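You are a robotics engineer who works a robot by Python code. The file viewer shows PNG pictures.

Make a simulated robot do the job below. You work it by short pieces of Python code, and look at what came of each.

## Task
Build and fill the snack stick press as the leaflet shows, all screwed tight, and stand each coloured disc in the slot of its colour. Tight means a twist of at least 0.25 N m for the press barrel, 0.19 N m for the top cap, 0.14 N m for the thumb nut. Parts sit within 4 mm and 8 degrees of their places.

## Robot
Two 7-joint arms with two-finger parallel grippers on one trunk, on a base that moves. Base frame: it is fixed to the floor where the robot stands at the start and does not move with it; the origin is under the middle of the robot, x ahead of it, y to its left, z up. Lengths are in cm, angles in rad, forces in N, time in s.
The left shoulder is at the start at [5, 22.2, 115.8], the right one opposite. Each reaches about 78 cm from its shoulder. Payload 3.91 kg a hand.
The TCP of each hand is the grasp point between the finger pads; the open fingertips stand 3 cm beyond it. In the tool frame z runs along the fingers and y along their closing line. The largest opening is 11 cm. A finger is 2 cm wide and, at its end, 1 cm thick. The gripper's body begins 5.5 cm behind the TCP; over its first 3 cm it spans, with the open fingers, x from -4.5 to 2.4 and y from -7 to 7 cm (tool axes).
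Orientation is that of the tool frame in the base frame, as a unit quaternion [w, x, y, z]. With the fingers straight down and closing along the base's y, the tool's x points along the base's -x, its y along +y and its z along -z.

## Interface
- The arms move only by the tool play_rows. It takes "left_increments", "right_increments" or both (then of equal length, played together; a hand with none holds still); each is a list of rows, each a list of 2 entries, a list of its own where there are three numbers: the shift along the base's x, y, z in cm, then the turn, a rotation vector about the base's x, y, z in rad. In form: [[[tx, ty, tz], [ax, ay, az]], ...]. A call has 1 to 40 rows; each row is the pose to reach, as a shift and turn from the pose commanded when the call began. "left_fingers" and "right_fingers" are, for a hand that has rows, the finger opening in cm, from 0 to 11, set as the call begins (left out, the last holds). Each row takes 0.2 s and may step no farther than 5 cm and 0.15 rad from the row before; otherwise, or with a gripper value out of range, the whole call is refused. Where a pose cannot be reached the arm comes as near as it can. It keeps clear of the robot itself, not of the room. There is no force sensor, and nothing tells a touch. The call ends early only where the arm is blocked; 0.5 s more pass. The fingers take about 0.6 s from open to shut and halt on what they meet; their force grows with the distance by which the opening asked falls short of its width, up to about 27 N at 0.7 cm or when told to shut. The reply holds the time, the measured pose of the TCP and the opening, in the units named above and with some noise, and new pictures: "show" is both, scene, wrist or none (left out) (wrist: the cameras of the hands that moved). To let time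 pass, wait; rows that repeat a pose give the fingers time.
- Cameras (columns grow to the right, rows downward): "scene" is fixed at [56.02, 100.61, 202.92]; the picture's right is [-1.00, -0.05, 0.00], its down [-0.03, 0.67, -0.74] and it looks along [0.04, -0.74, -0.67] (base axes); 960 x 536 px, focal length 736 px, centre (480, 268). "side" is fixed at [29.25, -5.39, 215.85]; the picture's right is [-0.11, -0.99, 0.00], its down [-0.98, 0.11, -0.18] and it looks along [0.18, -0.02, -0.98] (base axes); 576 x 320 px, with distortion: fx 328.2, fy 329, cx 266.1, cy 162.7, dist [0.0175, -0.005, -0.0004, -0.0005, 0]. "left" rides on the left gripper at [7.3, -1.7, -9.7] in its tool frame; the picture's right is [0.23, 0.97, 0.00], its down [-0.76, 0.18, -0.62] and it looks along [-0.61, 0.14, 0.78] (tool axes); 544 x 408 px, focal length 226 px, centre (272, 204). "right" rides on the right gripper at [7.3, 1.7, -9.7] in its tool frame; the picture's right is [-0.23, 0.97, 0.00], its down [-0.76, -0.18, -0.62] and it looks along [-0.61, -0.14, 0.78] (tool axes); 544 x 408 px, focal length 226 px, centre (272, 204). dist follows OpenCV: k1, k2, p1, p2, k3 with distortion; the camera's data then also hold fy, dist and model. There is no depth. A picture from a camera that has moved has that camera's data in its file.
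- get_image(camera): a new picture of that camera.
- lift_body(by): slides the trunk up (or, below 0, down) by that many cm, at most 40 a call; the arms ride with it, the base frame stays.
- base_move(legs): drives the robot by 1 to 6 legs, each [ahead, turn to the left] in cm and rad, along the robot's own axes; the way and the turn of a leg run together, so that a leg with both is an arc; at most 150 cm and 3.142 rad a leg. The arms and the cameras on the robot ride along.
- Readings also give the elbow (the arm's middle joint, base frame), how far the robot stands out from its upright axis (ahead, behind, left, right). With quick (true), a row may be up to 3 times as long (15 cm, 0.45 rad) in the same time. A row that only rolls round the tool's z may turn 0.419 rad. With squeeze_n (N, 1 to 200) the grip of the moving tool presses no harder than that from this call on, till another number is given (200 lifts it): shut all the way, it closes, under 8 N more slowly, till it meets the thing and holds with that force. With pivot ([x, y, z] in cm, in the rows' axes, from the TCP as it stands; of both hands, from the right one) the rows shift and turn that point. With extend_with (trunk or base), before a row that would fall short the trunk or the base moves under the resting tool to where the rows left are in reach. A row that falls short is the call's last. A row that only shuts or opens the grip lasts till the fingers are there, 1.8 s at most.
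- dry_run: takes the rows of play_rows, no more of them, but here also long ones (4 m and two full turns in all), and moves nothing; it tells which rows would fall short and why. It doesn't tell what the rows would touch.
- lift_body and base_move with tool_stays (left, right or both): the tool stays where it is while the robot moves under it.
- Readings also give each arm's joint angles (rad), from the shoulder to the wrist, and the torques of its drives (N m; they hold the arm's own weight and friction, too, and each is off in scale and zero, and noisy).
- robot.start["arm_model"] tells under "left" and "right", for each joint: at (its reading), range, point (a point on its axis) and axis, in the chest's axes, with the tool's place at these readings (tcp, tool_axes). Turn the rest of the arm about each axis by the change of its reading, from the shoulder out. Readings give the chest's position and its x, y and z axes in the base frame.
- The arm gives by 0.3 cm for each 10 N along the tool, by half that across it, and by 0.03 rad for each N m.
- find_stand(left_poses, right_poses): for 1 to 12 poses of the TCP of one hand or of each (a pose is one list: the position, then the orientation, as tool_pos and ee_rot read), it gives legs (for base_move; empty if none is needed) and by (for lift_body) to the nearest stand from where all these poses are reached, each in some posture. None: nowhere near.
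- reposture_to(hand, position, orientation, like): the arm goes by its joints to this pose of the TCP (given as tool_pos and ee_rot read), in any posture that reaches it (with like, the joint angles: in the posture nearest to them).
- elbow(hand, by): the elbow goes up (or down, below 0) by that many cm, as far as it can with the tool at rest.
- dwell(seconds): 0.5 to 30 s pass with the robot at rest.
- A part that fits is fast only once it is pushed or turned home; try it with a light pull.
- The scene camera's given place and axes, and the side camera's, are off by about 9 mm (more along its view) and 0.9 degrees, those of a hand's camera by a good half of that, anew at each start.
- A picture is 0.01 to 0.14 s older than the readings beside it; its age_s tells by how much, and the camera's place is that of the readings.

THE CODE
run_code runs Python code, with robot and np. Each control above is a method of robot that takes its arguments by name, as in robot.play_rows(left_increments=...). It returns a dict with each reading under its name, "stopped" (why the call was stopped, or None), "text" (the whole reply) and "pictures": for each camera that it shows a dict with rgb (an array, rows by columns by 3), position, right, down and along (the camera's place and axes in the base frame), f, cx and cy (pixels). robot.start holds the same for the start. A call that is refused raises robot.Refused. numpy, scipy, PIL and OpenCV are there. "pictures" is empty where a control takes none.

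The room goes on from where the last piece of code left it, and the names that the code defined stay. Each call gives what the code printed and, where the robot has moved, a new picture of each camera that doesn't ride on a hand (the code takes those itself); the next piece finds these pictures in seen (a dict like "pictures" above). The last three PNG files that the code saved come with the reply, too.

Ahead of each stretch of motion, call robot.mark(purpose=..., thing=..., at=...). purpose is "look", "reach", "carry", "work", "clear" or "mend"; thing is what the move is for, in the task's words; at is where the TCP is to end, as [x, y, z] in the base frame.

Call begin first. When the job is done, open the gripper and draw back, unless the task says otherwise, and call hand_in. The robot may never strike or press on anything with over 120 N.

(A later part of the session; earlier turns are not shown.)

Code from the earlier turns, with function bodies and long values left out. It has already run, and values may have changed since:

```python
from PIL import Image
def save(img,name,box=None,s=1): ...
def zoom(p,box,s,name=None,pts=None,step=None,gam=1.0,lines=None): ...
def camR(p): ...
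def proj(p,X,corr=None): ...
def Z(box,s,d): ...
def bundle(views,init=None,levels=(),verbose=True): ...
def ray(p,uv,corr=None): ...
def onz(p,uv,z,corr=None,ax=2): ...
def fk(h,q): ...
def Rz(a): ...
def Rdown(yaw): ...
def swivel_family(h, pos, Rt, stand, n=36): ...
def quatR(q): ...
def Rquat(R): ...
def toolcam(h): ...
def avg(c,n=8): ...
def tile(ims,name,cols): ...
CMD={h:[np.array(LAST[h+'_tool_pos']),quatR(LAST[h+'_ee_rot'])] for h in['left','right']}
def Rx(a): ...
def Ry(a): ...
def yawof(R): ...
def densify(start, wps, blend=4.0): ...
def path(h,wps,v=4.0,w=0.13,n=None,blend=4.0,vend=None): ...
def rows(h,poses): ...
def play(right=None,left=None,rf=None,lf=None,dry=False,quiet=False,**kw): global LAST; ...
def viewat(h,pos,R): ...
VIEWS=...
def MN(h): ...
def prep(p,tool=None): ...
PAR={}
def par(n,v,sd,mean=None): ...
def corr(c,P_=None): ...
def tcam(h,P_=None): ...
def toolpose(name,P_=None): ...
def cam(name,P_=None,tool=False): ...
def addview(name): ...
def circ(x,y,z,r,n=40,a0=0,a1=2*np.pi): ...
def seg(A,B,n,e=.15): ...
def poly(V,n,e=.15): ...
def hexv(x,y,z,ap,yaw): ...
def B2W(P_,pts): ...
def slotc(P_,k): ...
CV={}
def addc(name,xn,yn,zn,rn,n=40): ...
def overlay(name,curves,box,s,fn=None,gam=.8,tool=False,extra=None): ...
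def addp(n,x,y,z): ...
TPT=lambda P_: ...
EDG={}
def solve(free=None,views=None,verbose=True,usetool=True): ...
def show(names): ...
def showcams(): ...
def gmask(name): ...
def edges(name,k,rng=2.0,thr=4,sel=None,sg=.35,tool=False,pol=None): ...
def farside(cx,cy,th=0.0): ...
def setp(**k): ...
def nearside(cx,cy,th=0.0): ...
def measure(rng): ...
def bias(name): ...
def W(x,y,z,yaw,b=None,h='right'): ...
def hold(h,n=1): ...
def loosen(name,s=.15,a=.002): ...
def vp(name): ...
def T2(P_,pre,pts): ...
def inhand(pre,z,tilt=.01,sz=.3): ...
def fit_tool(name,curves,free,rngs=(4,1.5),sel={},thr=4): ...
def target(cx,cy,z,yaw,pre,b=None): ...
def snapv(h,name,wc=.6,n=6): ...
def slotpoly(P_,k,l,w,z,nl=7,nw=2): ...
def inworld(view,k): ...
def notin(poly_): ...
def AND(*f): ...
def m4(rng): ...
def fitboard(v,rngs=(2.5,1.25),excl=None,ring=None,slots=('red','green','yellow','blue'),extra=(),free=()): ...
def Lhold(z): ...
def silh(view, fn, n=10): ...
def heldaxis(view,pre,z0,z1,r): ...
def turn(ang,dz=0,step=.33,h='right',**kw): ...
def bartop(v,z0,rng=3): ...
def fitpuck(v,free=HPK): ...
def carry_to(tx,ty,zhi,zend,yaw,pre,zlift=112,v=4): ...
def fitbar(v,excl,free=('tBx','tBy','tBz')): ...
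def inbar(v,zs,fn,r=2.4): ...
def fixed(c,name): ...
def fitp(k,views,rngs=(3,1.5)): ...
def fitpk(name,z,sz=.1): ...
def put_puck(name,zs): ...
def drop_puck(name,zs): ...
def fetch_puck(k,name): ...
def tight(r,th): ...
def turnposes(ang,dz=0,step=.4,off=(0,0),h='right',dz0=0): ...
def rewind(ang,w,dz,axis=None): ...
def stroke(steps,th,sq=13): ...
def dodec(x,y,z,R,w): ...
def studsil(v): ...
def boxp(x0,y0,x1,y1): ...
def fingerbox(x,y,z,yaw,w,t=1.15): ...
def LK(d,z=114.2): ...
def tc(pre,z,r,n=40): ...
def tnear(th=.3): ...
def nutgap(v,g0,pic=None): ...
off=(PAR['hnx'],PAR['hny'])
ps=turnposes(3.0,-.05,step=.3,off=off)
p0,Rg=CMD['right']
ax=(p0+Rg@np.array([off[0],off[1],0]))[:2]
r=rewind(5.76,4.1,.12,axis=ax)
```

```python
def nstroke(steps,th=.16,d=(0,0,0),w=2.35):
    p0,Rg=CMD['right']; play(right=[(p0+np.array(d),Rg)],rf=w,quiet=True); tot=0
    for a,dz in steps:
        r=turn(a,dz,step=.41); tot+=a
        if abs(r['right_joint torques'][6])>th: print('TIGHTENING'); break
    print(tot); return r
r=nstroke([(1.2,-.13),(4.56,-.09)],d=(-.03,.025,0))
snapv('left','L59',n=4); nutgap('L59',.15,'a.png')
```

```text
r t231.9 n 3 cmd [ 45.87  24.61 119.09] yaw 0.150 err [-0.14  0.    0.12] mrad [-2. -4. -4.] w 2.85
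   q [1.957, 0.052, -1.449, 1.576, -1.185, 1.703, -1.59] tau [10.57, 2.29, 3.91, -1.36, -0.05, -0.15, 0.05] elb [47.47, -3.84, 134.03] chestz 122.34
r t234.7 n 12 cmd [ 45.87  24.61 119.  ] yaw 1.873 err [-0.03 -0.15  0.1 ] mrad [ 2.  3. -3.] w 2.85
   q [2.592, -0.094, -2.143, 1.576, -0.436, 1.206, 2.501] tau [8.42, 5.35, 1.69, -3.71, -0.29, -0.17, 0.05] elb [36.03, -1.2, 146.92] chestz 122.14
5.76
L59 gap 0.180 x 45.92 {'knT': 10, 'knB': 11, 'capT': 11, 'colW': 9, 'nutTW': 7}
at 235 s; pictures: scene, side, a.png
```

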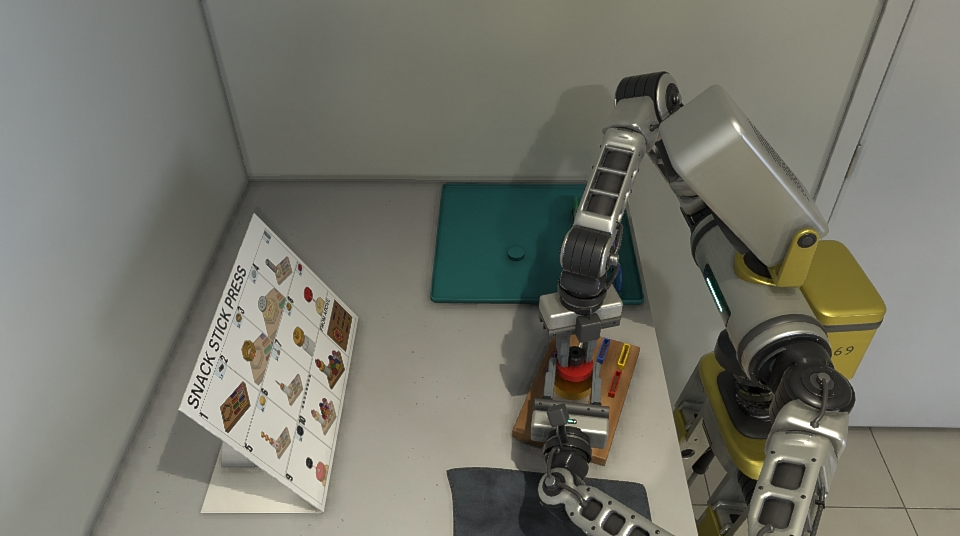

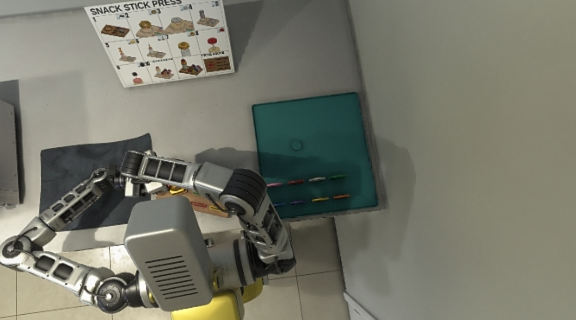

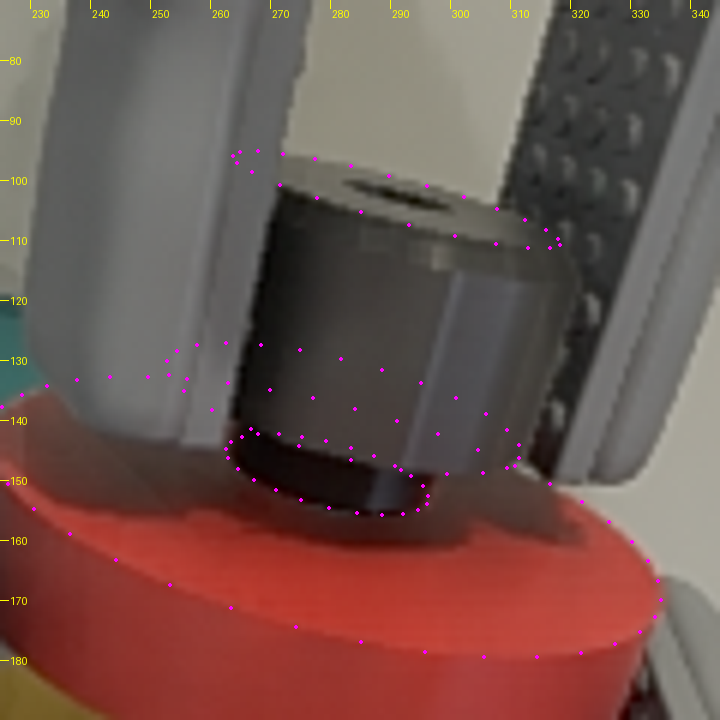

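```python
r=rewind(5.76,4.1,.10)
r=nstroke([(1.2,-.13),(4.56,-.09)])
snapv('left','L60',n=4); nutgap('L60',.07,'a.png')
```

```text
r t240.8 n 3 cmd [ 45.87  24.61 118.97] yaw 0.150 err [-0.04  0.03  0.12] mrad [ 0. -2. -2.] w 2.86
   q [1.946, 0.051, -1.435, 1.576, -1.196, 1.716, -1.588] tau [11.27, 2.32, 4.63, -1.38, -0.08, -0.14, 0.08] elb [47.53, -3.73, 133.13] chestz 122.14
r t243.7 n 12 cmd [ 45.87  24.61 118.88] yaw 1.873 err [0.07 0.   0.17] mrad [ 5.  4. -1.] w 2.86
   q [2.585, -0.091, -2.14, 1.576, -0.44, 1.204, 2.506] tau [8.38, 4.38, 1.16, -4.21, -0.56, 0.03, 0.08] elb [36.12, -1.52, 146.1] chestz 122.11
5.76
L60 gap 0.061 x 45.93 {'knT': 10, 'knB': 11, 'capT': 11, 'colW': 9, 'nutTW': 8}
at 244 s; pictures: scene, side, a.png
```

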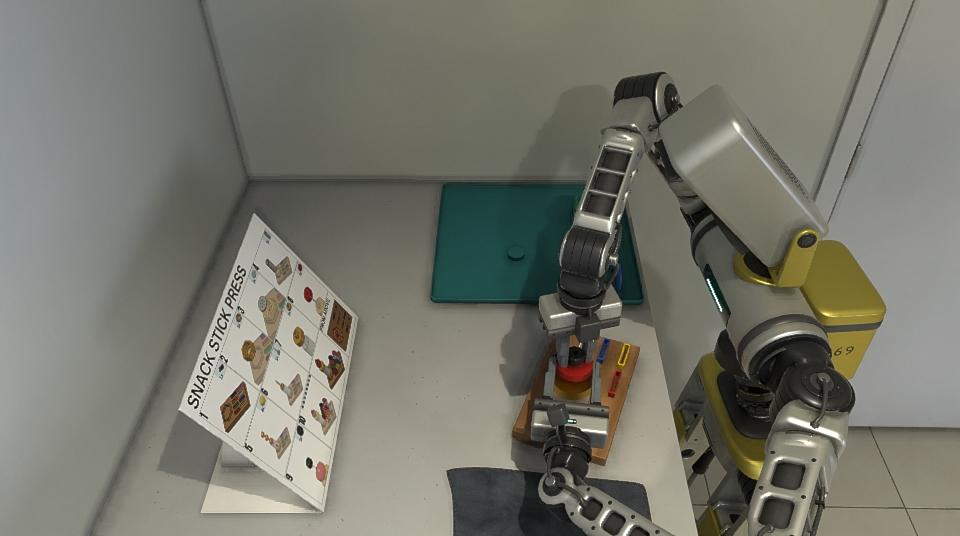

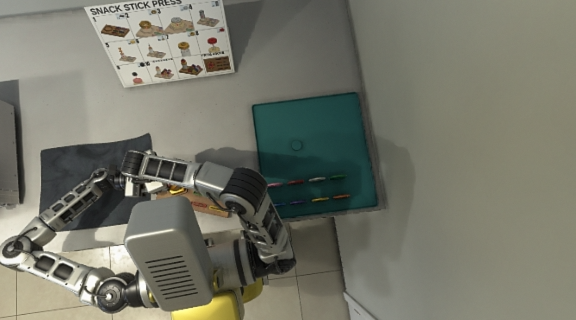

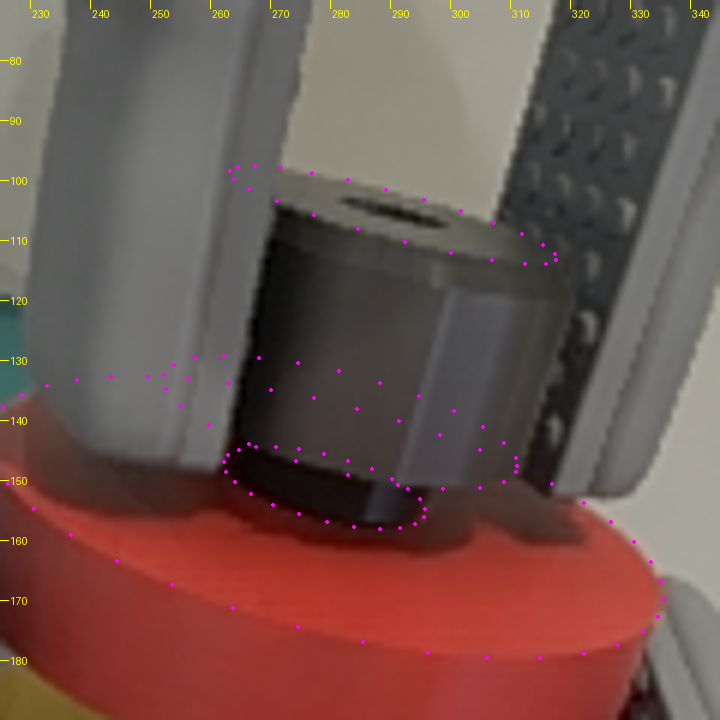

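```python
r=rewind(5.76,4.1,.10)
r=nstroke([(1.5,-.13),(.4,-.01),(.4,-.01),(.4,-.01),(.4,-.01),(.4,-.01)],th=.17,w=2.2)
print(r['left_joint torques'])
snapv('left','L61',n=4); nutgap('L61',.02,'a.png')
```

```text
r t249.5 n 4 cmd [ 45.87  24.61 118.85] yaw -0.150 err [ 0.02 -0.01  0.16] mrad [-0. -2. -6.] w 2.85
   q [2.028, 0.059, -1.529, 1.578, -1.114, 1.634, -1.319] tau [10.87, 2.69, 4.43, -1.7, -0.1, -0.13, 0.04] elb [46.84, -4.25, 135.29] chestz 122.1
r t250.1 n 1 cmd [ 45.87  24.61 118.84] yaw -0.550 err [0.03 0.02 0.13] mrad [-4.  1. -5.] w 2.85
   q [2.082, 0.058, -1.587, 1.573, -1.059, 1.588, -0.949] tau [10.69, 2.3, 4.47, -2.15, -0.13, -0.44, 0.04] elb [46.4, -4.08, 136.55] chestz 121.99
r t250.6 n 1 cmd [ 45.87  24.61 118.83] yaw -0.950 err [0.03 0.   0.13] mrad [-5.  3. -3.] w 2.85
   q [2.122, 0.058, -1.63, 1.573, -1.018, 1.552, -0.574] tau [10.46, 2.88, 4.24, -2.1, -0.02, -0.1, 0.08] elb [45.52, -4.08, 137.46] chestz 122.0
r t251.3 n 1 cmd [ 45.87  24.61 118.82] yaw -1.350 err [ 0.03 -0.01  0.13] mrad [-0.  3. -5.] w 2.85
   q [2.183, 0.054, -1.7, 1.576, -0.955, 1.494, -0.206] tau [9.32, 3.22, 4.2, -2.77, -0.05, -0.03, 0.01] elb [44.39, -4.41, 138.96] chestz 122.22
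r t251.8 n 1 cmd [ 45.87  24.61 118.81] yaw -1.750 err [0.02 0.   0.14] mrad [-1.  4. -5.] w 2.85
   q [2.231, 0.044, -1.752, 1.574, -0.902, 1.456, 0.162] tau [10.04, 2.52, 3.78, -3.26, -0.17, -0.3, 0.05] elb [43.86, -4.19, 140.28] chestz 122.22
r t252.4 n 1 cmd [ 45.87  24.61 118.8 ] yaw -2.150 err [ 0.05 -0.01  0.13] mrad [-0.  4. -6.] w 2.85
   q [2.299, 0.031, -1.826, 1.574, -0.826, 1.4, 0.515] tau [9.7, 3.5, 2.82, -2.85, -0.51, -0.34, 0.05] elb [42.67, -4.01, 141.52] chestz 122.2
3.4999999999999996
[8.86, 0.28, 6.13, 2.62, 0.53, 0.76, -0.05]
L61 gap 0.033 x 45.92 {'knT': 10, 'knB': 11, 'capT': 11, 'colW': 9, 'nutTW': 8}
at 252 s; pictures: scene, side, a.png
```

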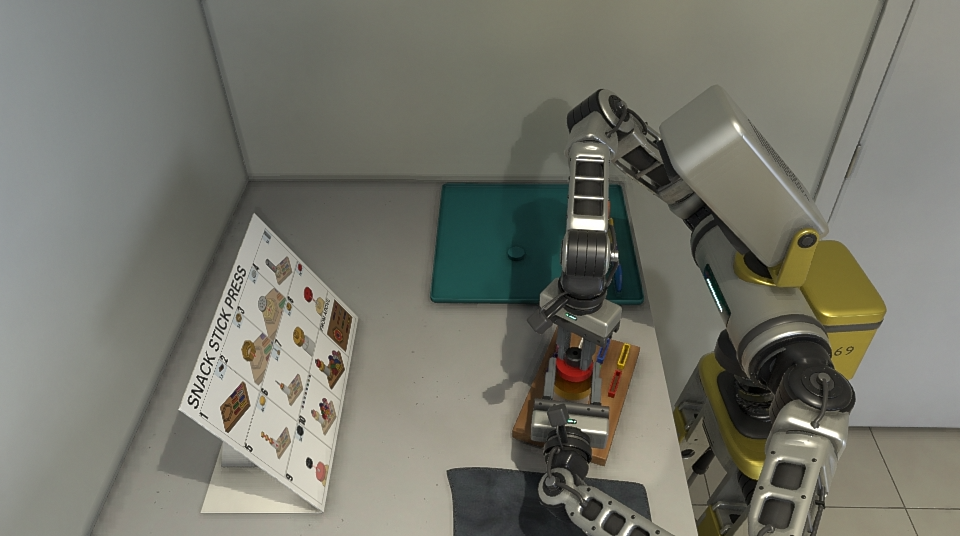

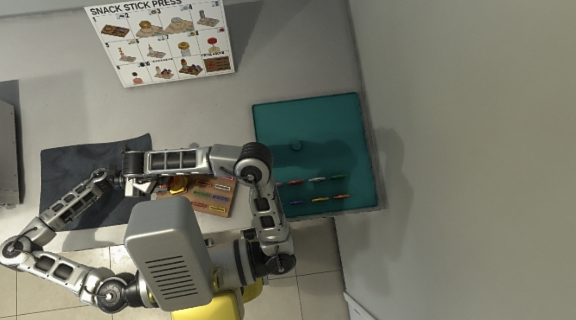

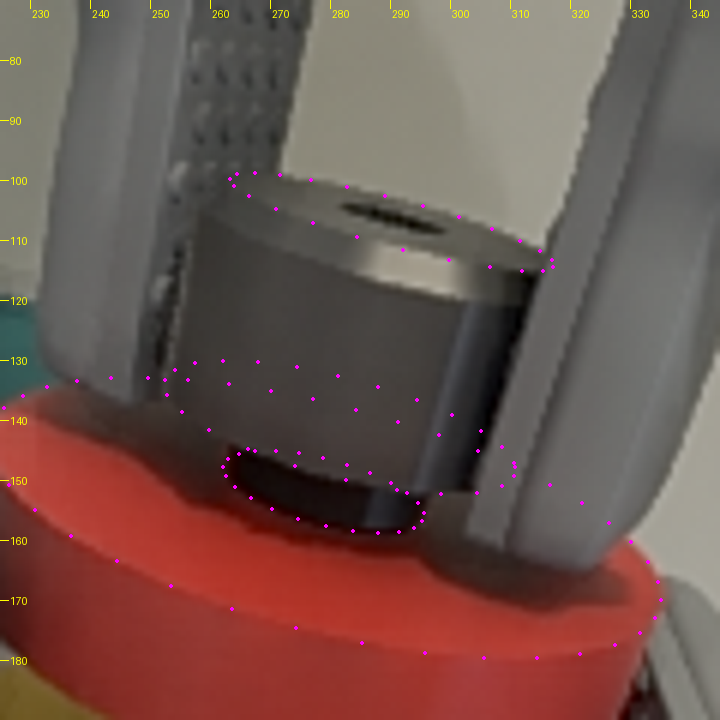

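```python
pl,Rl=CMD['left']; pr,Rr=CMD['right']; pl=pl.copy(); pr=pr.copy()
r=play(right=[(pr+[0,0,-z],Rr) for z in(.2,.4)],left=[(pl+[0,0,-z],Rl) for z in(.17,.35)],lf=4.9)
r=turn(.13)
print(r['left_joint torques'])
if abs(r['right_joint torques'][6])<.3:
    r=turn(.13); print(r['left_joint torques'])
snapv('left','L62',n=4); nutgap('L62',.02,'a.png')
```

```text
r t253.1 n 2 cmd [ 45.87  24.61 118.4 ] yaw -2.150 err [-0.03 -0.09  0.53] mrad [ 4.  0. -6.] w 2.85
   q [2.299, 0.031, -1.827, 1.58, -0.829, 1.395, 0.52] tau [6.91, 1.92, 1.82, -2.41, -0.47, -0.09, -0.04] elb [42.6, -4.17, 141.5] chestz 122.15
l t253.1 n 2 cmd [ 45.98  26.39 113.36] yaw 1.471 err [-0.02  0.03  0.41] mrad [-6. -4.  4.] w 5.64
   q [1.574, 1.061, -1.951, 1.965, 0.276, 0.972, -2.103] tau [6.05, -0.95, 4.04, 1.85, -0.3, 0.22, -0.1] elb [27.95, 63.21, 121.21] chestz 122.15
r t253.7 n 1 cmd [ 45.87  24.61 118.4 ] yaw -2.280 err [-0.02 -0.08  0.52] mrad [ 3.  3. -3.] w 2.85
   q [2.314, 0.028, -1.847, 1.578, -0.808, 1.382, 0.632] tau [7.39, 2.54, 1.25, -1.59, -0.46, -0.38, 0.09] elb [42.34, -3.72, 141.82] chestz 122.13
[6.77, -0.64, 3.8, 2.49, -0.4, 0.15, -0.13]
r t254.2 n 1 cmd [ 45.87  24.61 118.4 ] yaw -2.410 err [-0.02 -0.08  0.52] mrad [ 1.  3. -8.] w 2.85
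   q [2.334, 0.023, -1.866, 1.578, -0.787, 1.367, 0.752] tau [7.51, 2.55, 1.33, -2.05, -0.5, -0.34, 0.06] elb [42.19, -3.71, 142.35] chestz 122.13
[7.06, -0.79, 3.73, 2.55, -0.39, 0.14, -0.11]
L62 gap 0.090 x 45.95 {'knT': 9, 'knB': 11, 'capT': 11, 'colW': 9, 'nutTW': 7}
at 254 s; pictures: scene, side, a.png
```

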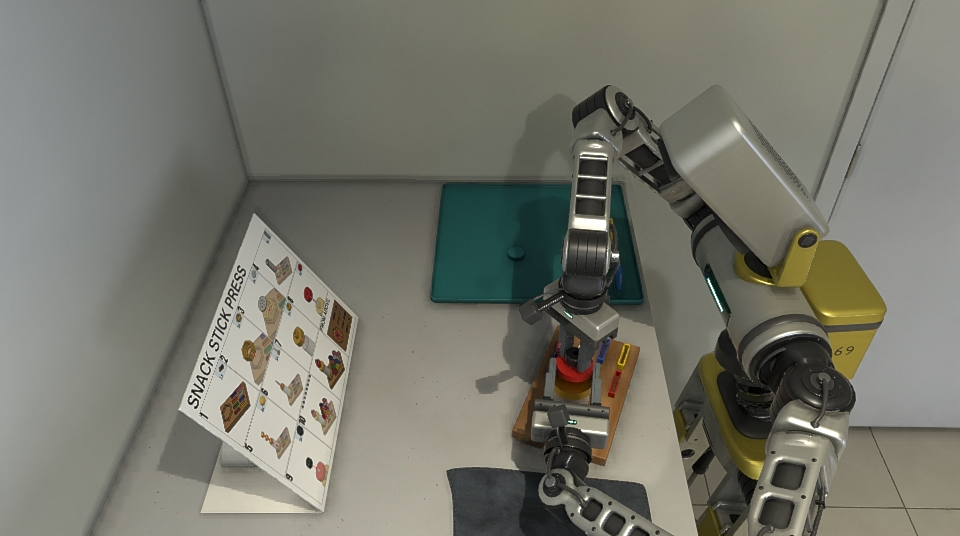

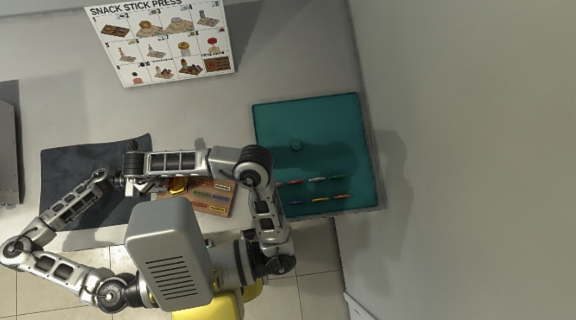

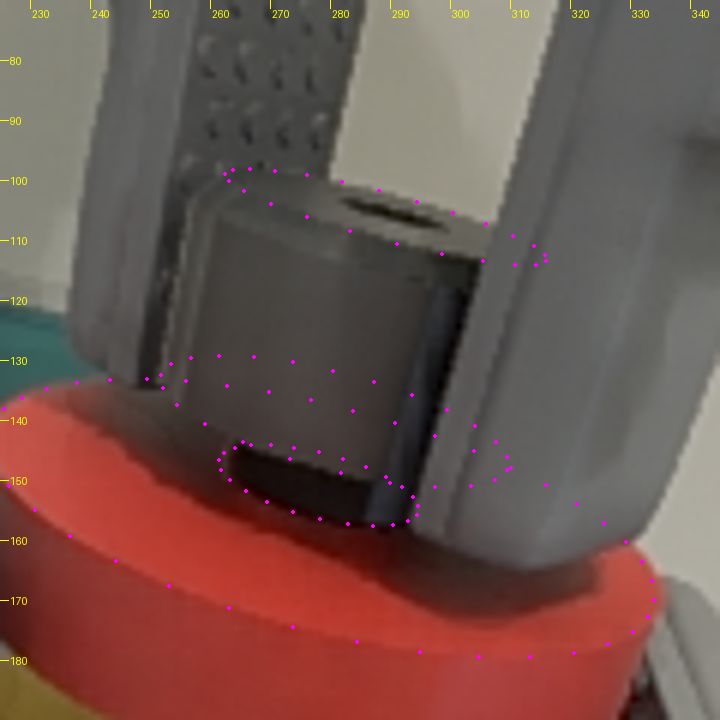

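```python
for i in range(5):
    r=turn(.38,-.005,step=.41)
    if abs(r['right_joint torques'][6])>.17: break
print(r['left_joint torques'],r["right joints allow a turn about the tool's z of"])
snapv('left','L63',n=6); nutgap('L63',.05,'a.png')
```

```text
r t254.8 n 1 cmd [ 45.87  24.61 118.39] yaw -2.790 err [-0.05 -0.06  0.53] mrad [ 1. -4. -4.] w 2.85
   q [2.389, 0.002, -1.925, 1.58, -0.721, 1.326, 1.087] tau [7.39, 2.71, 1.44, -2.25, -0.68, -0.42, 0.07] elb [40.87, -3.52, 143.42] chestz 122.13
r t255.4 n 1 cmd [ 45.87  24.61 118.39] yaw 3.113 err [-0.01 -0.04  0.52] mrad [ 0.  4. -6.] w 2.85
   q [2.461, -0.03, -2.007, 1.576, -0.621, 1.278, 1.398] tau [7.14, 2.59, 1.05, -2.51, -0.6, -0.14, 0.08] elb [38.88, -2.64, 144.56] chestz 122.16
r t256.0 n 1 cmd [ 45.87  24.61 118.38] yaw 2.733 err [ 0.01 -0.07  0.52] mrad [ 5.  3. -4.] w 2.85
   q [2.52, -0.056, -2.073, 1.578, -0.538, 1.236, 1.716] tau [6.46, 3.55, 0.88, -2.45, -0.62, -0.35, 0.06] elb [37.62, -1.93, 145.88] chestz 122.16
r t256.8 n 1 cmd [ 45.87  24.61 118.38] yaw 2.353 err [ 0.04 -0.09  0.49] mrad [ 2. -1. -6.] w 2.85
   q [2.585, -0.096, -2.142, 1.578, -0.443, 1.201, 2.033] tau [5.91, 3.14, 0.3, -3.0, -0.63, -0.19, 0.09] elb [35.81, -1.06, 146.34] chestz 122.16
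r t257.3 n 1 cmd [ 45.87  24.61 118.38] yaw 1.973 err [ 0.08 -0.12  0.48] mrad [6. 1. 3.] w 2.85
   q [2.606, -0.108, -2.168, 1.58, -0.407, 1.187, 2.374] tau [6.36, 3.04, 0.11, -2.73, -0.49, -0.57, 0.15] elb [35.57, -0.73, 146.95] chestz 122.15
[6.45, -0.4, 3.82, 2.36, -0.36, 0.39, -0.09] [0.349, -5.934]
L63 gap 0.031 x 45.93 {'knT': 10, 'knB': 11, 'capT': 11, 'colW': 9, 'nutTW': 7}
at 257 s; pictures: scene, side, a.png
```

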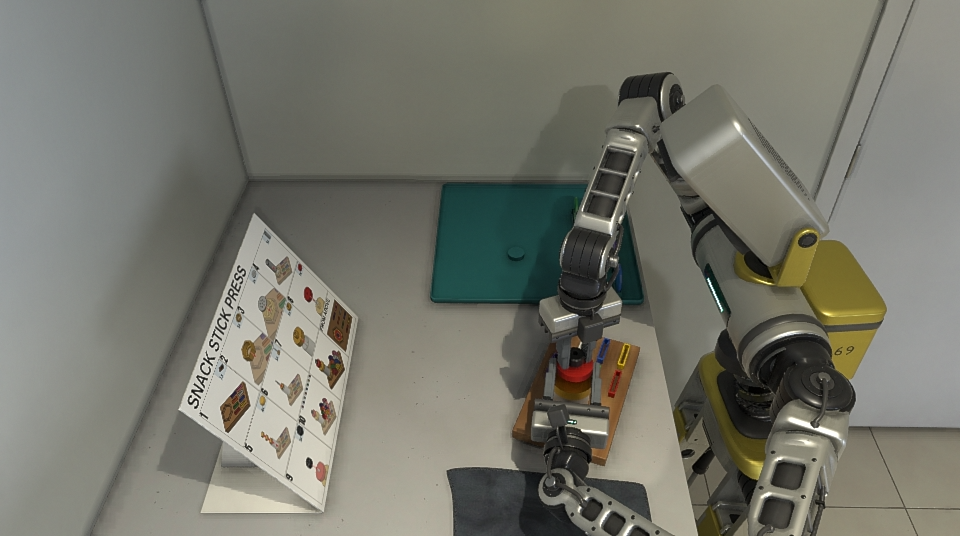

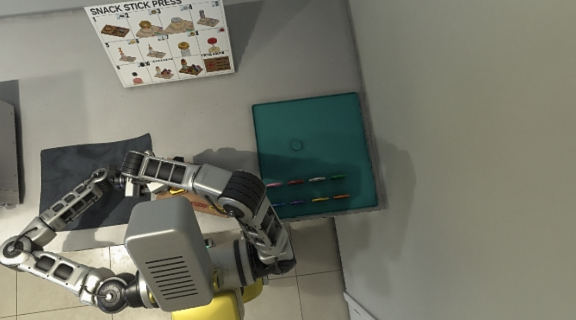

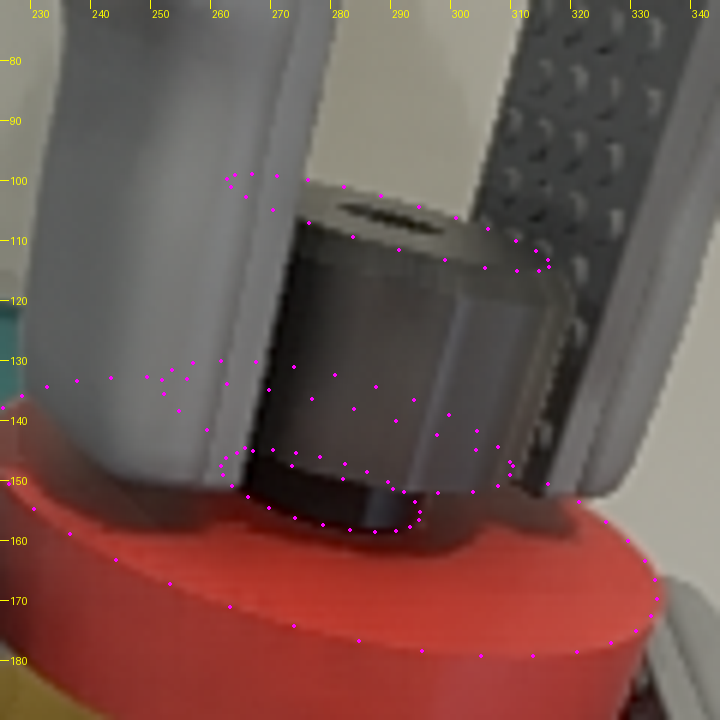

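```python
for a in(.13,.13):
    r=turn(a,0)
    print(r['left_joint torques'],r["right joints allow a turn about the tool's z of"])
    if abs(r['right_joint torques'][6])>.33: break
snapv('left','L64',n=6); nutgap('L64',.03,'a.png')
```

```text
r t257.9 n 1 cmd [ 45.87  24.61 118.38] yaw 1.843 err [ 0.06 -0.13  0.48] mrad [ 4. -1. -6.] w 2.85
   q [2.63, -0.124, -2.192, 1.581, -0.368, 1.175, 2.485] tau [5.94, 3.78, 0.54, -2.28, -0.25, -0.36, 0.11] elb [34.91, -0.59, 147.32] chestz 122.15
[7.2, -0.18, 4.03, 2.44, -0.44, 0.34, -0.13] [0.175, -5.934]
r t258.5 n 1 cmd [ 45.87  24.61 118.38] yaw 1.713 err [ 0.04 -0.12  0.48] mrad [ 4. -1. -2.] w 2.85
   q [2.651, -0.141, -2.217, 1.581, -0.333, 1.166, 2.585] tau [6.02, 2.82, 0.41, -2.88, -0.22, -0.3, 0.12] elb [34.49, -0.16, 147.14] chestz 122.15
[7.01, -0.08, 4.01, 2.17, -0.37, 0.31, -0.08] [0.0, -6.109]
L64 gap 0.026 x 45.90 {'knT': 10, 'knB': 11, 'capT': 11, 'colW': 9, 'nutTW': 8}
at 259 s; pictures: scene, side, a.png
```

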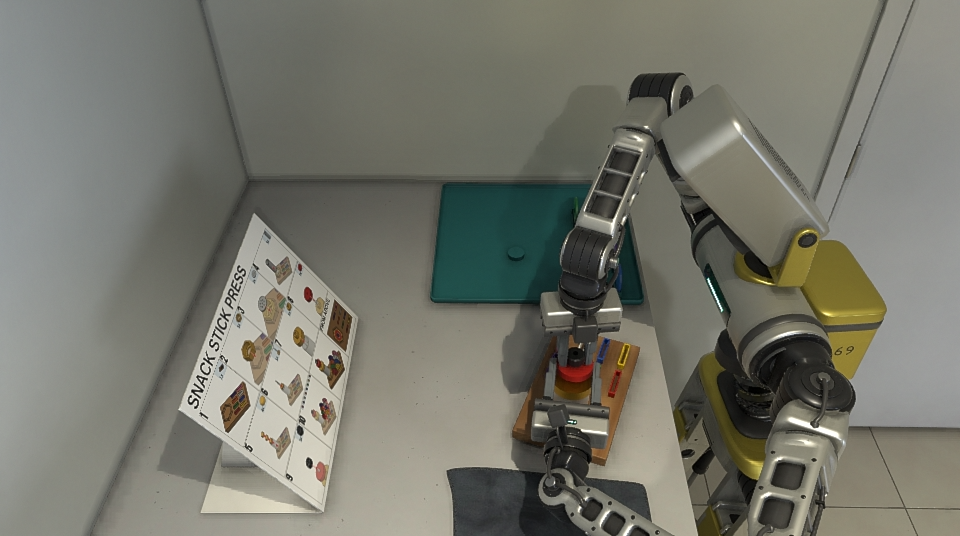

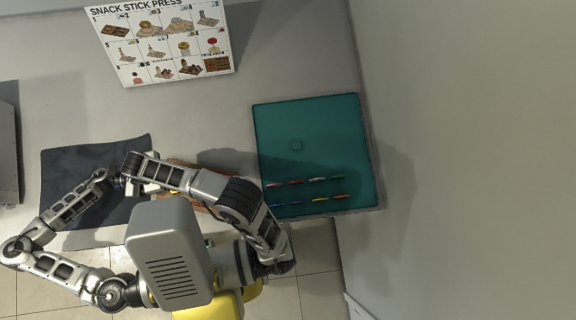

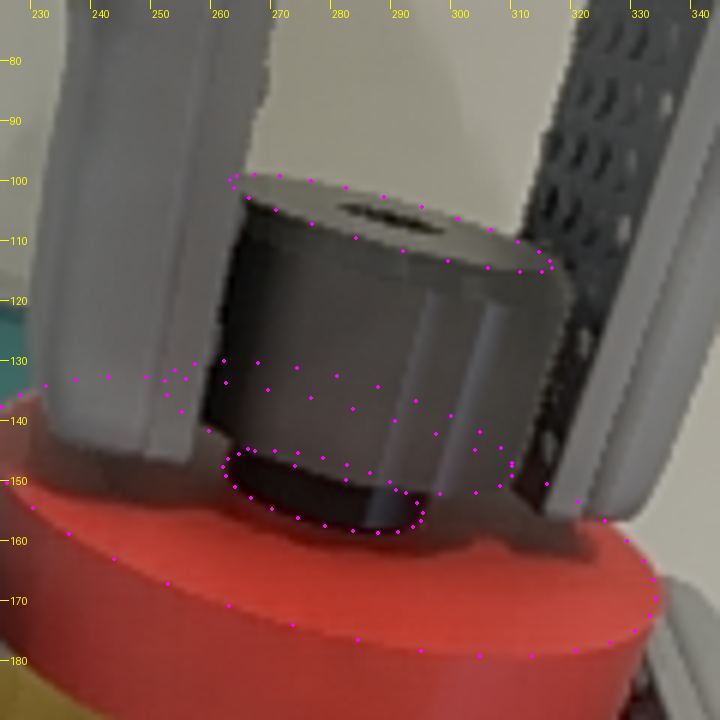

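```python
p0,Rg=CMD['right']
play(right=[(p0+[0,0,.42],Rg)],quiet=True)
r=rewind(4.712,4.1,.08)
p0,Rg=CMD['right']; p0=p0.copy(); print(p0,yawof(Rg))
play(right=[(p0,Rg)],rf=2.1,quiet=True)
r=play(right=[(p0+[0,0,-.25],Rz(-.13)@Rg),(p0+[0,0,-.5],Rz(-.26)@Rg)])
for i in range(3):
    if abs(r['right_joint torques'][6])>.25: break
    r=turn(.25,0)
print(r['left_joint torques'])
snapv('left','L65',n=6); nutgap('L65',.03,'a.png')
```

```text
[ 45.87  24.61 118.88] 0.1420000000000006
r t263.8 n 2 cmd [ 45.87  24.61 118.38] yaw -0.118 err [ 0.03 -0.03  0.47] mrad [ 4. -4.  4.] w 2.79
   q [1.972, 0.058, -1.475, 1.583, -1.169, 1.674, -1.339] tau [8.51, 1.02, 2.67, -0.61, 0.1, -0.47, 0.09] elb [47.49, -4.07, 133.9] chestz 122.24
r t264.3 n 1 cmd [ 45.87  24.61 118.38] yaw -0.368 err [ 0.06 -0.03  0.47] mrad [0. 0. 4.] w 2.79
   q [2.007, 0.059, -1.513, 1.578, -1.133, 1.646, -1.108] tau [8.0, 0.46, 1.75, -0.95, -0.3, -0.5, 0.17] elb [47.35, -4.12, 135.05] chestz 122.18
r t264.9 n 1 cmd [ 45.87  24.61 118.38] yaw -0.618 err [ 0.01 -0.06  0.47] mrad [ 1. -4.  7.] w 2.79
   q [2.032, 0.061, -1.538, 1.581, -1.114, 1.623, -0.867] tau [7.9, 0.68, 2.2, -0.6, 0.06, -0.66, 0.14] elb [46.74, -4.11, 135.44] chestz 122.18
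r t265.4 n 1 cmd [ 45.87  24.61 118.38] yaw -0.868 err [ 0.01 -0.07  0.47] mrad [ 0. -4.  8.] w 2.79
   q [2.056, 0.061, -1.564, 1.58, -1.089, 1.604, -0.63] tau [7.91, 0.89, 2.63, -1.66, 0.0, -0.61, 0.17] elb [46.47, -4.37, 136.17] chestz 122.18
[6.99, 0.34, 3.89, 1.74, -0.32, -0.12, -0.14]
L65 gap 0.031 x 45.84 {'knT': 9, 'knB': 11, 'capT': 11, 'colW': 7, 'nutTW': 4}
at 265 s; pictures: scene, side, a.png
```

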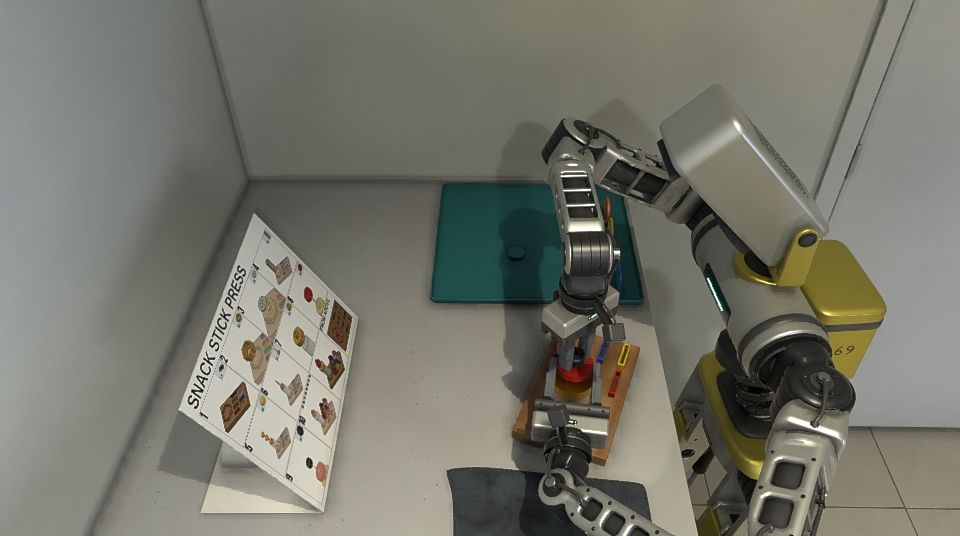

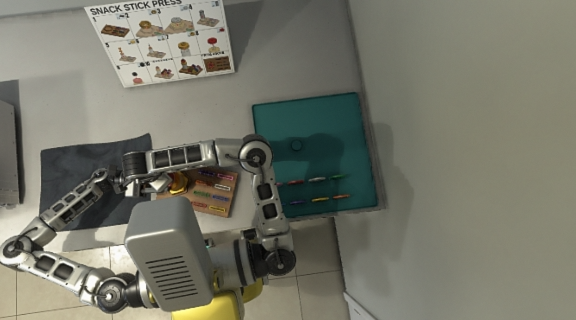

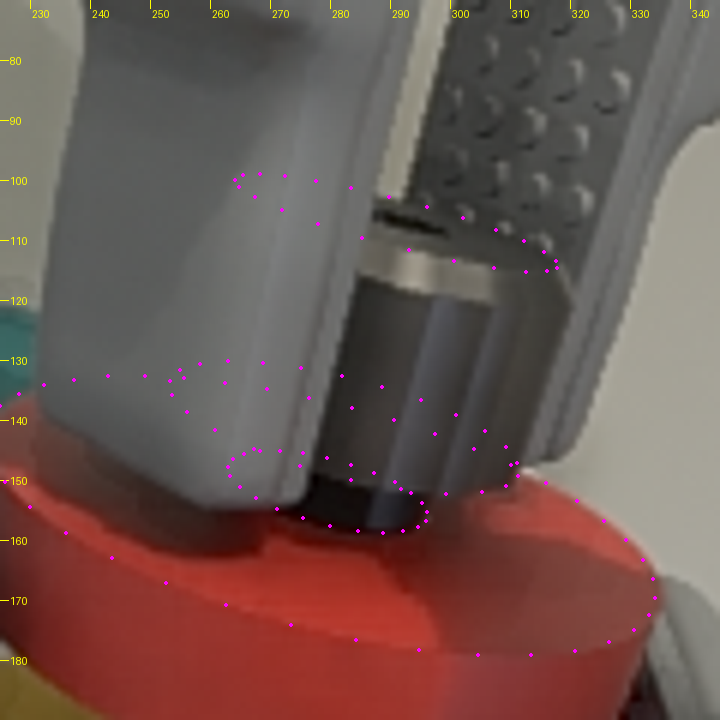

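```python
robot.mark(purpose="work",thing="thumb nut (raise the plunger to hold its rod)",at=[45.87,24.5,121.1])
pl,Rl=CMD['left']; pr,Rr=CMD['right']; pl=pl.copy(); pr=pr.copy()
r=play(right=[(pr+[0,0,z],Rr) for z in(.22,.45,.9,1.6,2.3,2.75)],left=[(pl+[0,0,z],Rl) for z in(.17,.35,.6,.9,1.15,1.32)],lf=6.8)
snapv('left','L66',n=6); snapv('right','R66',n=4)
par('kz3',117.77,.2)
CV['knT3']=lambda P_: circ(P_['kx2'],P_['ky2'],P_['kz3'],P_['knobr'],40)
CV['knB3']=lambda P_: circ(P_['kx2'],P_['ky2'],P_['kz3']-P_['kth'],P_['knobr'],40)
overlay('L66',['capT','bossT','knT3','knB3'],(160,60,400,280),4.5,'a.png',gam=.7)
```

```text
r t266.9 n 6 cmd [ 45.87  24.61 121.12] yaw -0.868 err [-0.07 -0.08  0.06] mrad [-3. -3.  2.] w 2.79
   q [2.101, 0.054, -1.55, 1.534, -1.044, 1.639, -0.649] tau [11.8, 3.17, 5.88, -2.61, 0.03, -0.44, 0.06] elb [45.72, -4.12, 137.38] chestz 122.21
l t266.9 n 6 cmd [ 45.98  26.39 114.68] yaw 1.471 err [0.02 0.05 0.17] mrad [ 3. -1.  1.] w 6.83
   q [1.6, 1.07, -1.941, 1.979, 0.269, 0.962, -2.065] tau [8.8, 0.13, 5.88, 2.17, 0.66, 0.44, -0.09] elb [27.61, 63.53, 122.23] chestz 122.21
at 267 s; pictures: scene, side, a.png
```

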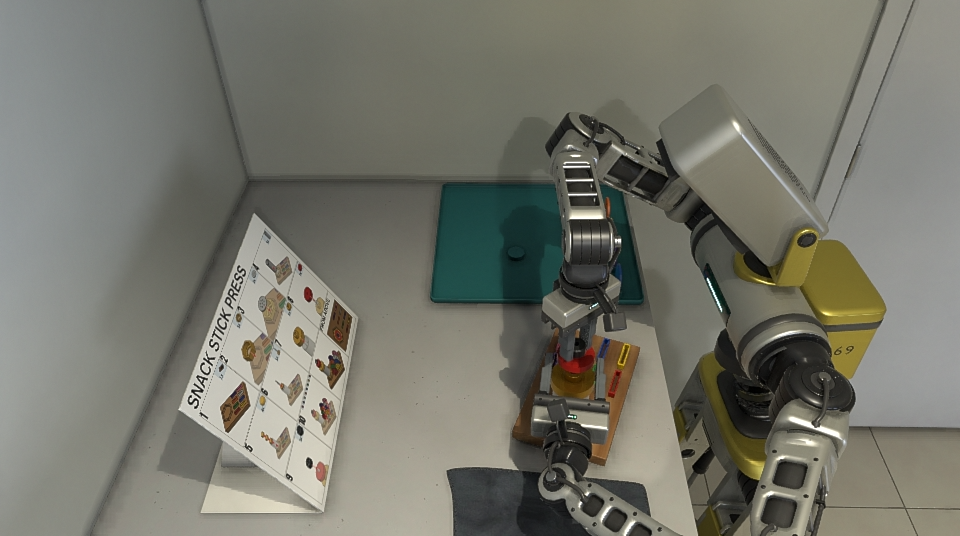

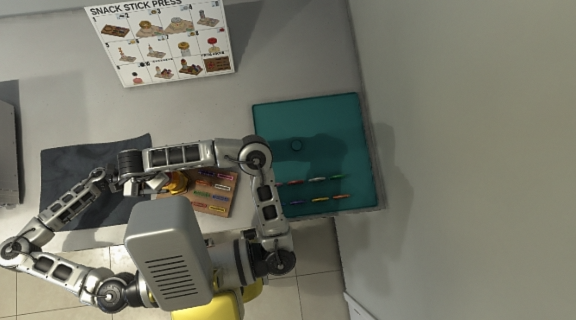

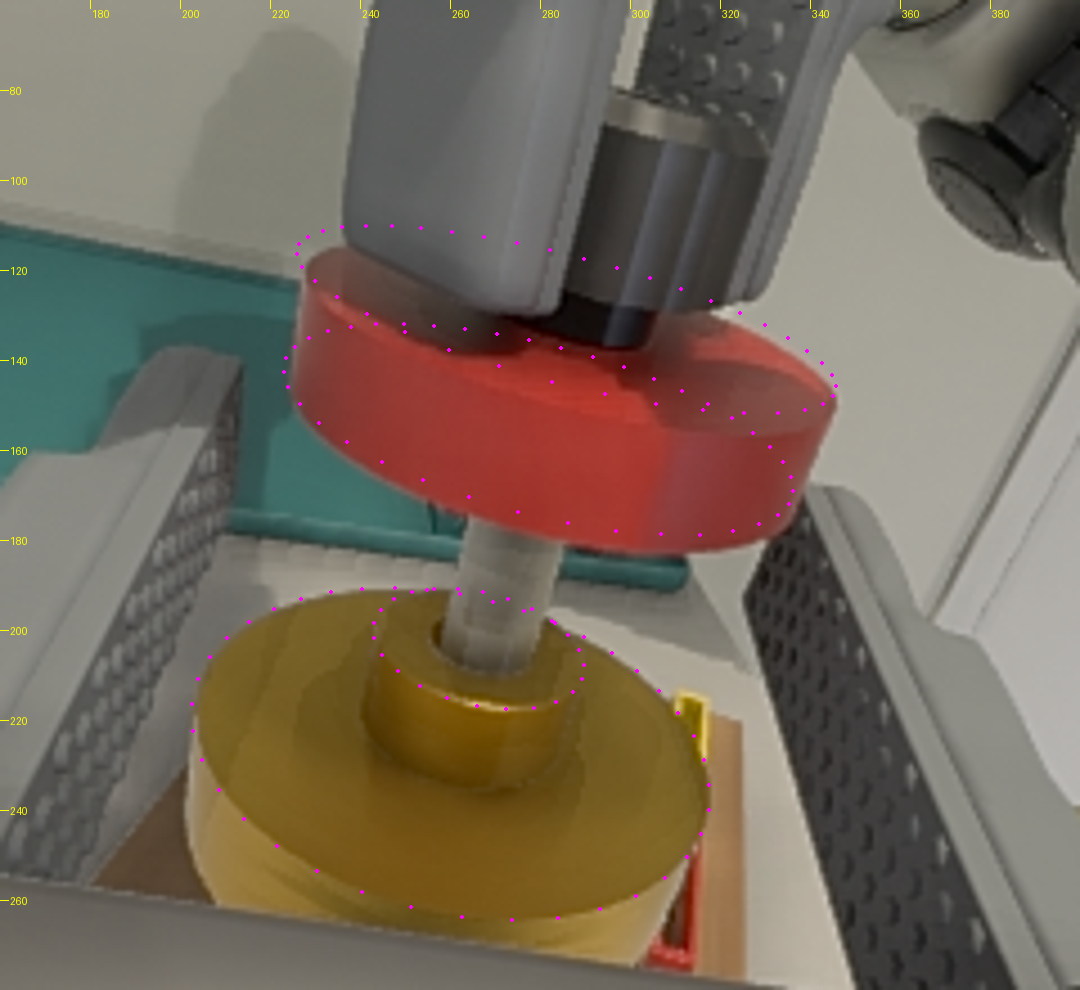

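```python
loosen('L66',.1,.002); PAR['kz3']=117.62; par('kx2',45.83,.1)
par('rdx',45.85,.1); par('rdy',24.49,.03)
CV['rodsil66']=silh('L66',lambda P_:(np.array([P_['rdx'],P_['rdy'],113.7]),np.array([P_['rdx'],P_['rdy'],115.0]),P_['stsr']),6)
for rng in(3,1.25):
    v='L66'; edges(v,'capT',rng=min(rng,2),thr=5); edges(v,'bossT',rng=1.5,thr=5,sel=nearside('kx2','ky2',0)); edges(v,'knT3',rng=rng,thr=5,sel=nearside('kx2','ky2',-.1)); edges(v,'knB3',rng=rng,thr=6,sel=nearside('kx2','ky2',.2)); edges(v,'rodsil66',rng=2,thr=6)
    solve(free=['kz3','kx2','rdx']+vp(v),views=[v],verbose=rng<2)
show(['kz3','kx2','rdx']); t,Rt=toolpose('L66')
L_=lambda X: (np.array(X)-t)@Rt
print('rod',L_([PAR['rdx'],PAR['rdy'],115]))
kb=L_(CV['knB3'](PAR)[:,0]); bt=L_(CV['bossT'](PAR)[:,0])
print('knob bottom x (tool z<3):',kb[kb[:,2]<3.05][:,0].min(),'boss top x',bt[bt[:,2]<3.05][:,0].max())
V=np.array([[x,s*3.415,z] for s in(-1,1) for x in(-1,1) for z in(3,2,1,0,-1)])
zoom(VIEWS['L66'],(160,110,400,280),4.5,'a.png',pts=proj(cam('L66',tool=True),V),gam=.7)
```

```text
L66/capT:0.7 L66/bossT:2.3 L66/knT3:0.6 L66/knB3:0.7 L66/rodsil66:1.2
kz3=117.617±0.012, kx2=45.783±0.014, rdx=45.825±0.009
rod [-0.11  0.07  2.03]
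knob bottom x (tool z<3): 1.192149058620915 boss top x -1.5677224299572732
at 267 s; pictures: a.png
```

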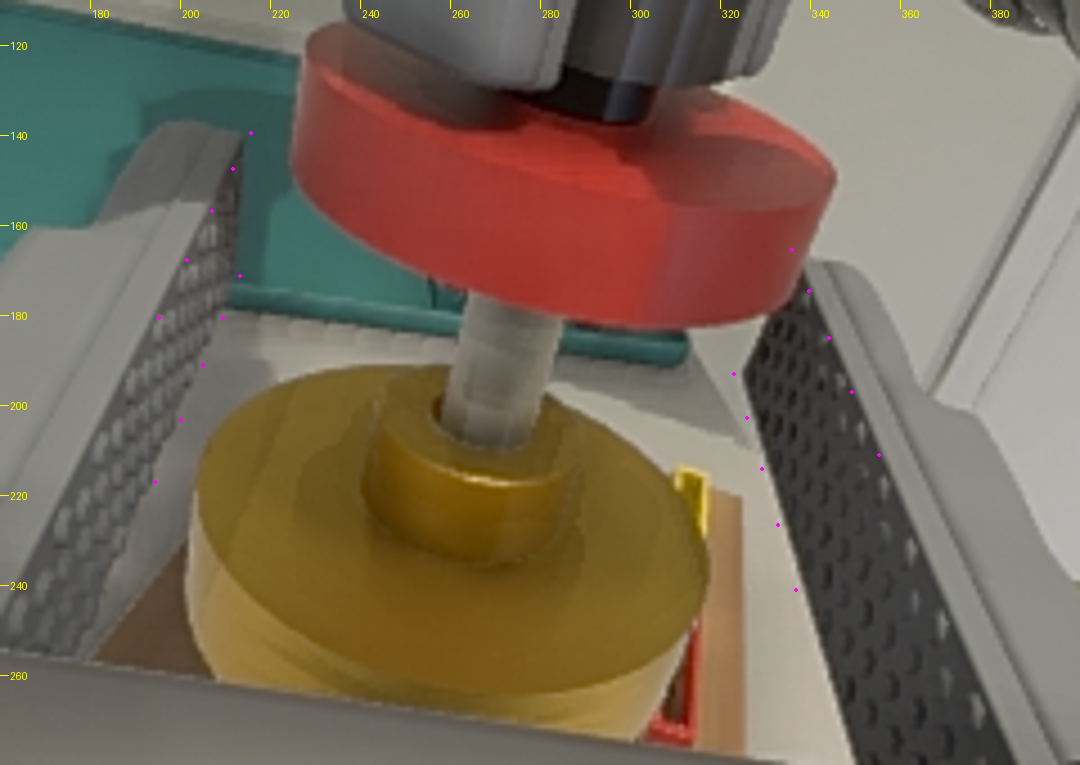

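```python
pl,Rl=CMD['left']; pl=pl.copy()
r=play(left=[(pl+Rl@np.array([-.2,.06,.3]),Rl)]*3,lf=0)
robot.mark(purpose="work",thing="thumb nut",at=[45.87,24.5,121.1])
snapv('left','L67',n=4); zoom(VIEWS['L67'],(160,60,400,280),4,'a.png',gam=.7)
if 0.8<r['left_gripper_width']<1.3:
    for i in range(4):
        r=turn(.12,0); print(r['left_joint torques'])
        if abs(r['right_joint torques'][6])>.3: break
```

```text
l t267.8 n 3 cmd [ 45.89  26.07 114.51] yaw 1.471 err [ 0.06 -0.12  0.08] mrad [ 1. -1. -1.] w 1.08
   q [1.592, 1.061, -1.939, 1.983, 0.272, 0.949, -2.073] tau [8.66, -0.41, 5.89, 1.62, 0.67, 0.5, -0.08] elb [27.7, 63.04, 121.79] chestz 122.21
r t268.5 n 1 cmd [ 45.87  24.61 121.12] yaw -0.988 err [-0.07 -0.08  0.02] mrad [-4.  0.  4.] w 2.79
   q [2.112, 0.054, -1.564, 1.536, -1.031, 1.627, -0.538] tau [11.11, 3.43, 5.58, -2.77, -0.16, -0.36, 0.17] elb [45.54, -4.0, 137.55] chestz 122.2
[9.15, 0.45, 6.22, 2.13, 0.84, 0.44, -0.13]
r t269.1 n 1 cmd [ 45.87  24.61 121.12] yaw -1.108 err [-0.05 -0.08  0.02] mrad [0. 0. 2.] w 2.79
   q [2.124, 0.054, -1.578, 1.534, -1.019, 1.614, -0.424] tau [10.71, 3.94, 5.13, -3.3, -0.35, -0.27, 0.08] elb [45.39, -4.14, 137.96] chestz 122.21
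[9.22, -0.33, 6.19, 2.05, 0.8, 0.67, -0.12]
r t269.6 n 1 cmd [ 45.87  24.61 121.12] yaw -1.228 err [-0.04 -0.13  0.02] mrad [2. 3. 1.] w 2.79
   q [2.136, 0.058, -1.592, 1.538, -1.005, 1.602, -0.311] tau [10.78, 3.92, 5.25, -3.14, -0.44, -0.41, 0.08] elb [45.38, -4.36, 137.99] chestz 122.2
[9.31, -0.14, 5.97, 2.36, 0.64, 0.96, -0.14]
r t270.1 n 1 cmd [ 45.87  24.61 121.12] yaw -1.348 err [-0.08 -0.06  0.05] mrad [-6.  2.  8.] w 2.79
   q [2.15, 0.051, -1.607, 1.531, -0.99, 1.597, -0.204] tau [11.41, 2.92, 4.82, -3.6, -0.14, -0.41, 0.16] elb [44.99, -3.88, 138.77] chestz 122.21
[8.33, -0.42, 6.02, 1.95, 0.66, 0.75, -0.2]
at 270 s; pictures: scene, side, a.png
```

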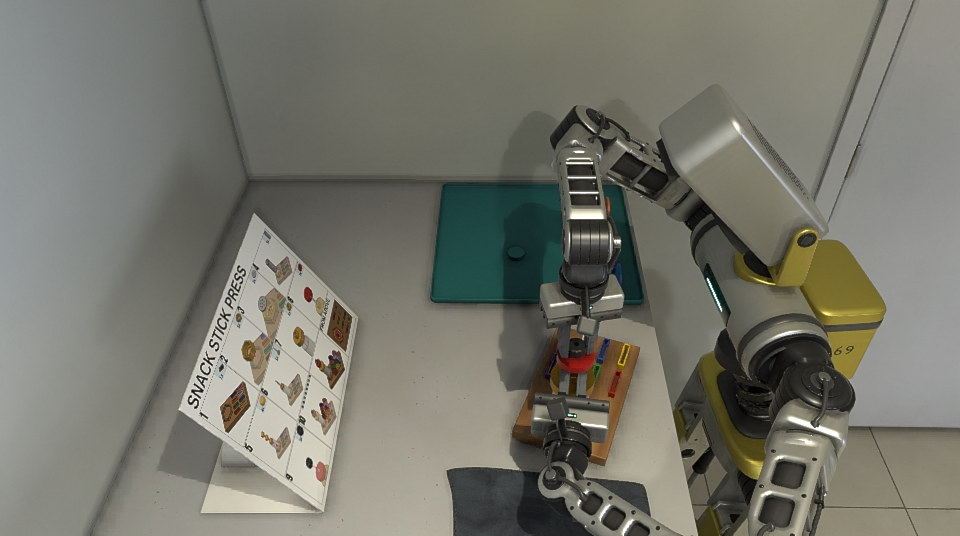

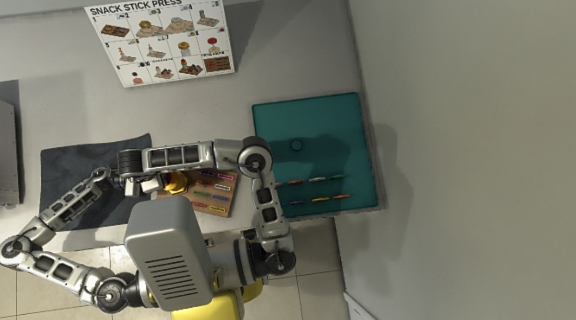

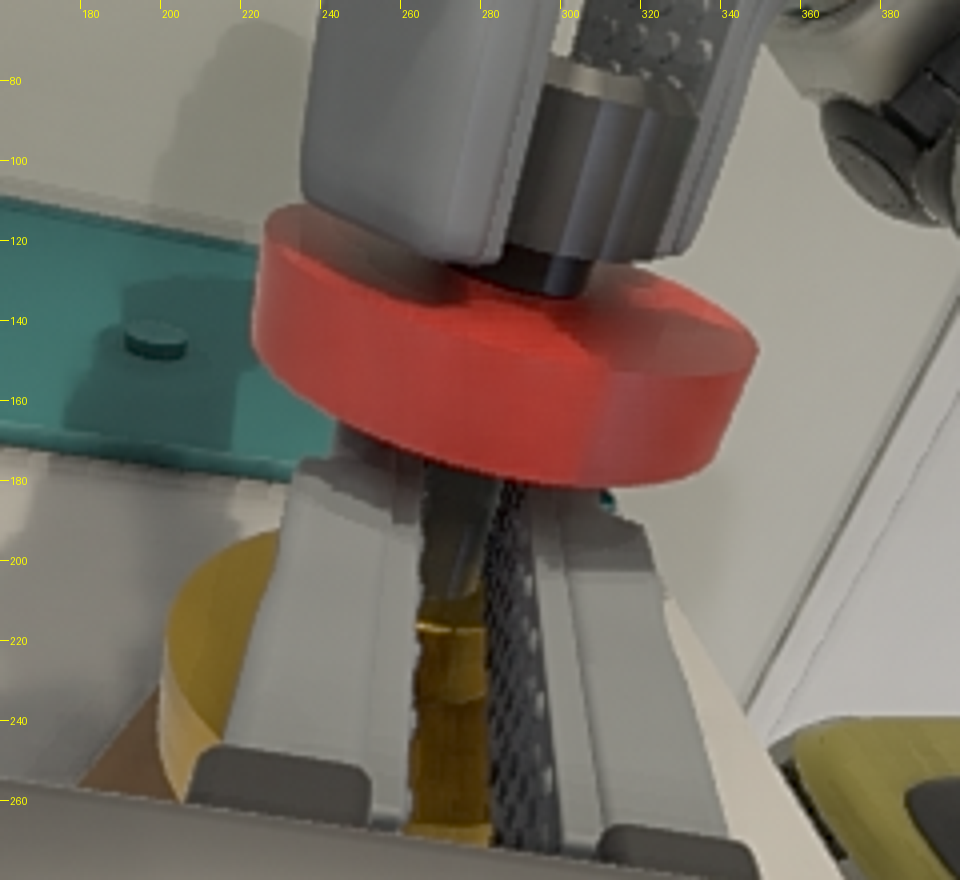

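```python
snapv('left','L68',n=24); snapv('right','R68',n=12)
def enh(v,box,s,lo=1,hi=99):
    a=VIEWS[v]['rgb'][box[1]:box[3],box[0]:box[2]].astype(np.float32); l,h=np.percentile(a,lo),np.percentile(a,hi)
    return Image.fromarray(np.clip((a-l)/(h-l)*255,0,255).astype(np.uint8)).resize((int(a.shape[1]*s),int(a.shape[0]*s)),Image.BICUBIC)
tile([enh('L66',(255,172,290,215),14),enh('L67',(262,178,286,212),18),enh('L68',(262,178,286,212),18)],'a.png',3)
tile([zoom(VIEWS['L67'],(215,60,360,190),5,gam=.7),zoom(VIEWS['L68'],(215,60,360,190),5,gam=.7)],'b.png',2)
tile([enh('R66',(225,135,320,225),8),enh('R68',(225,135,320,225),8)],'c.png',2)
```

```text
at 270 s; pictures: a.png, b.png, c.png
```

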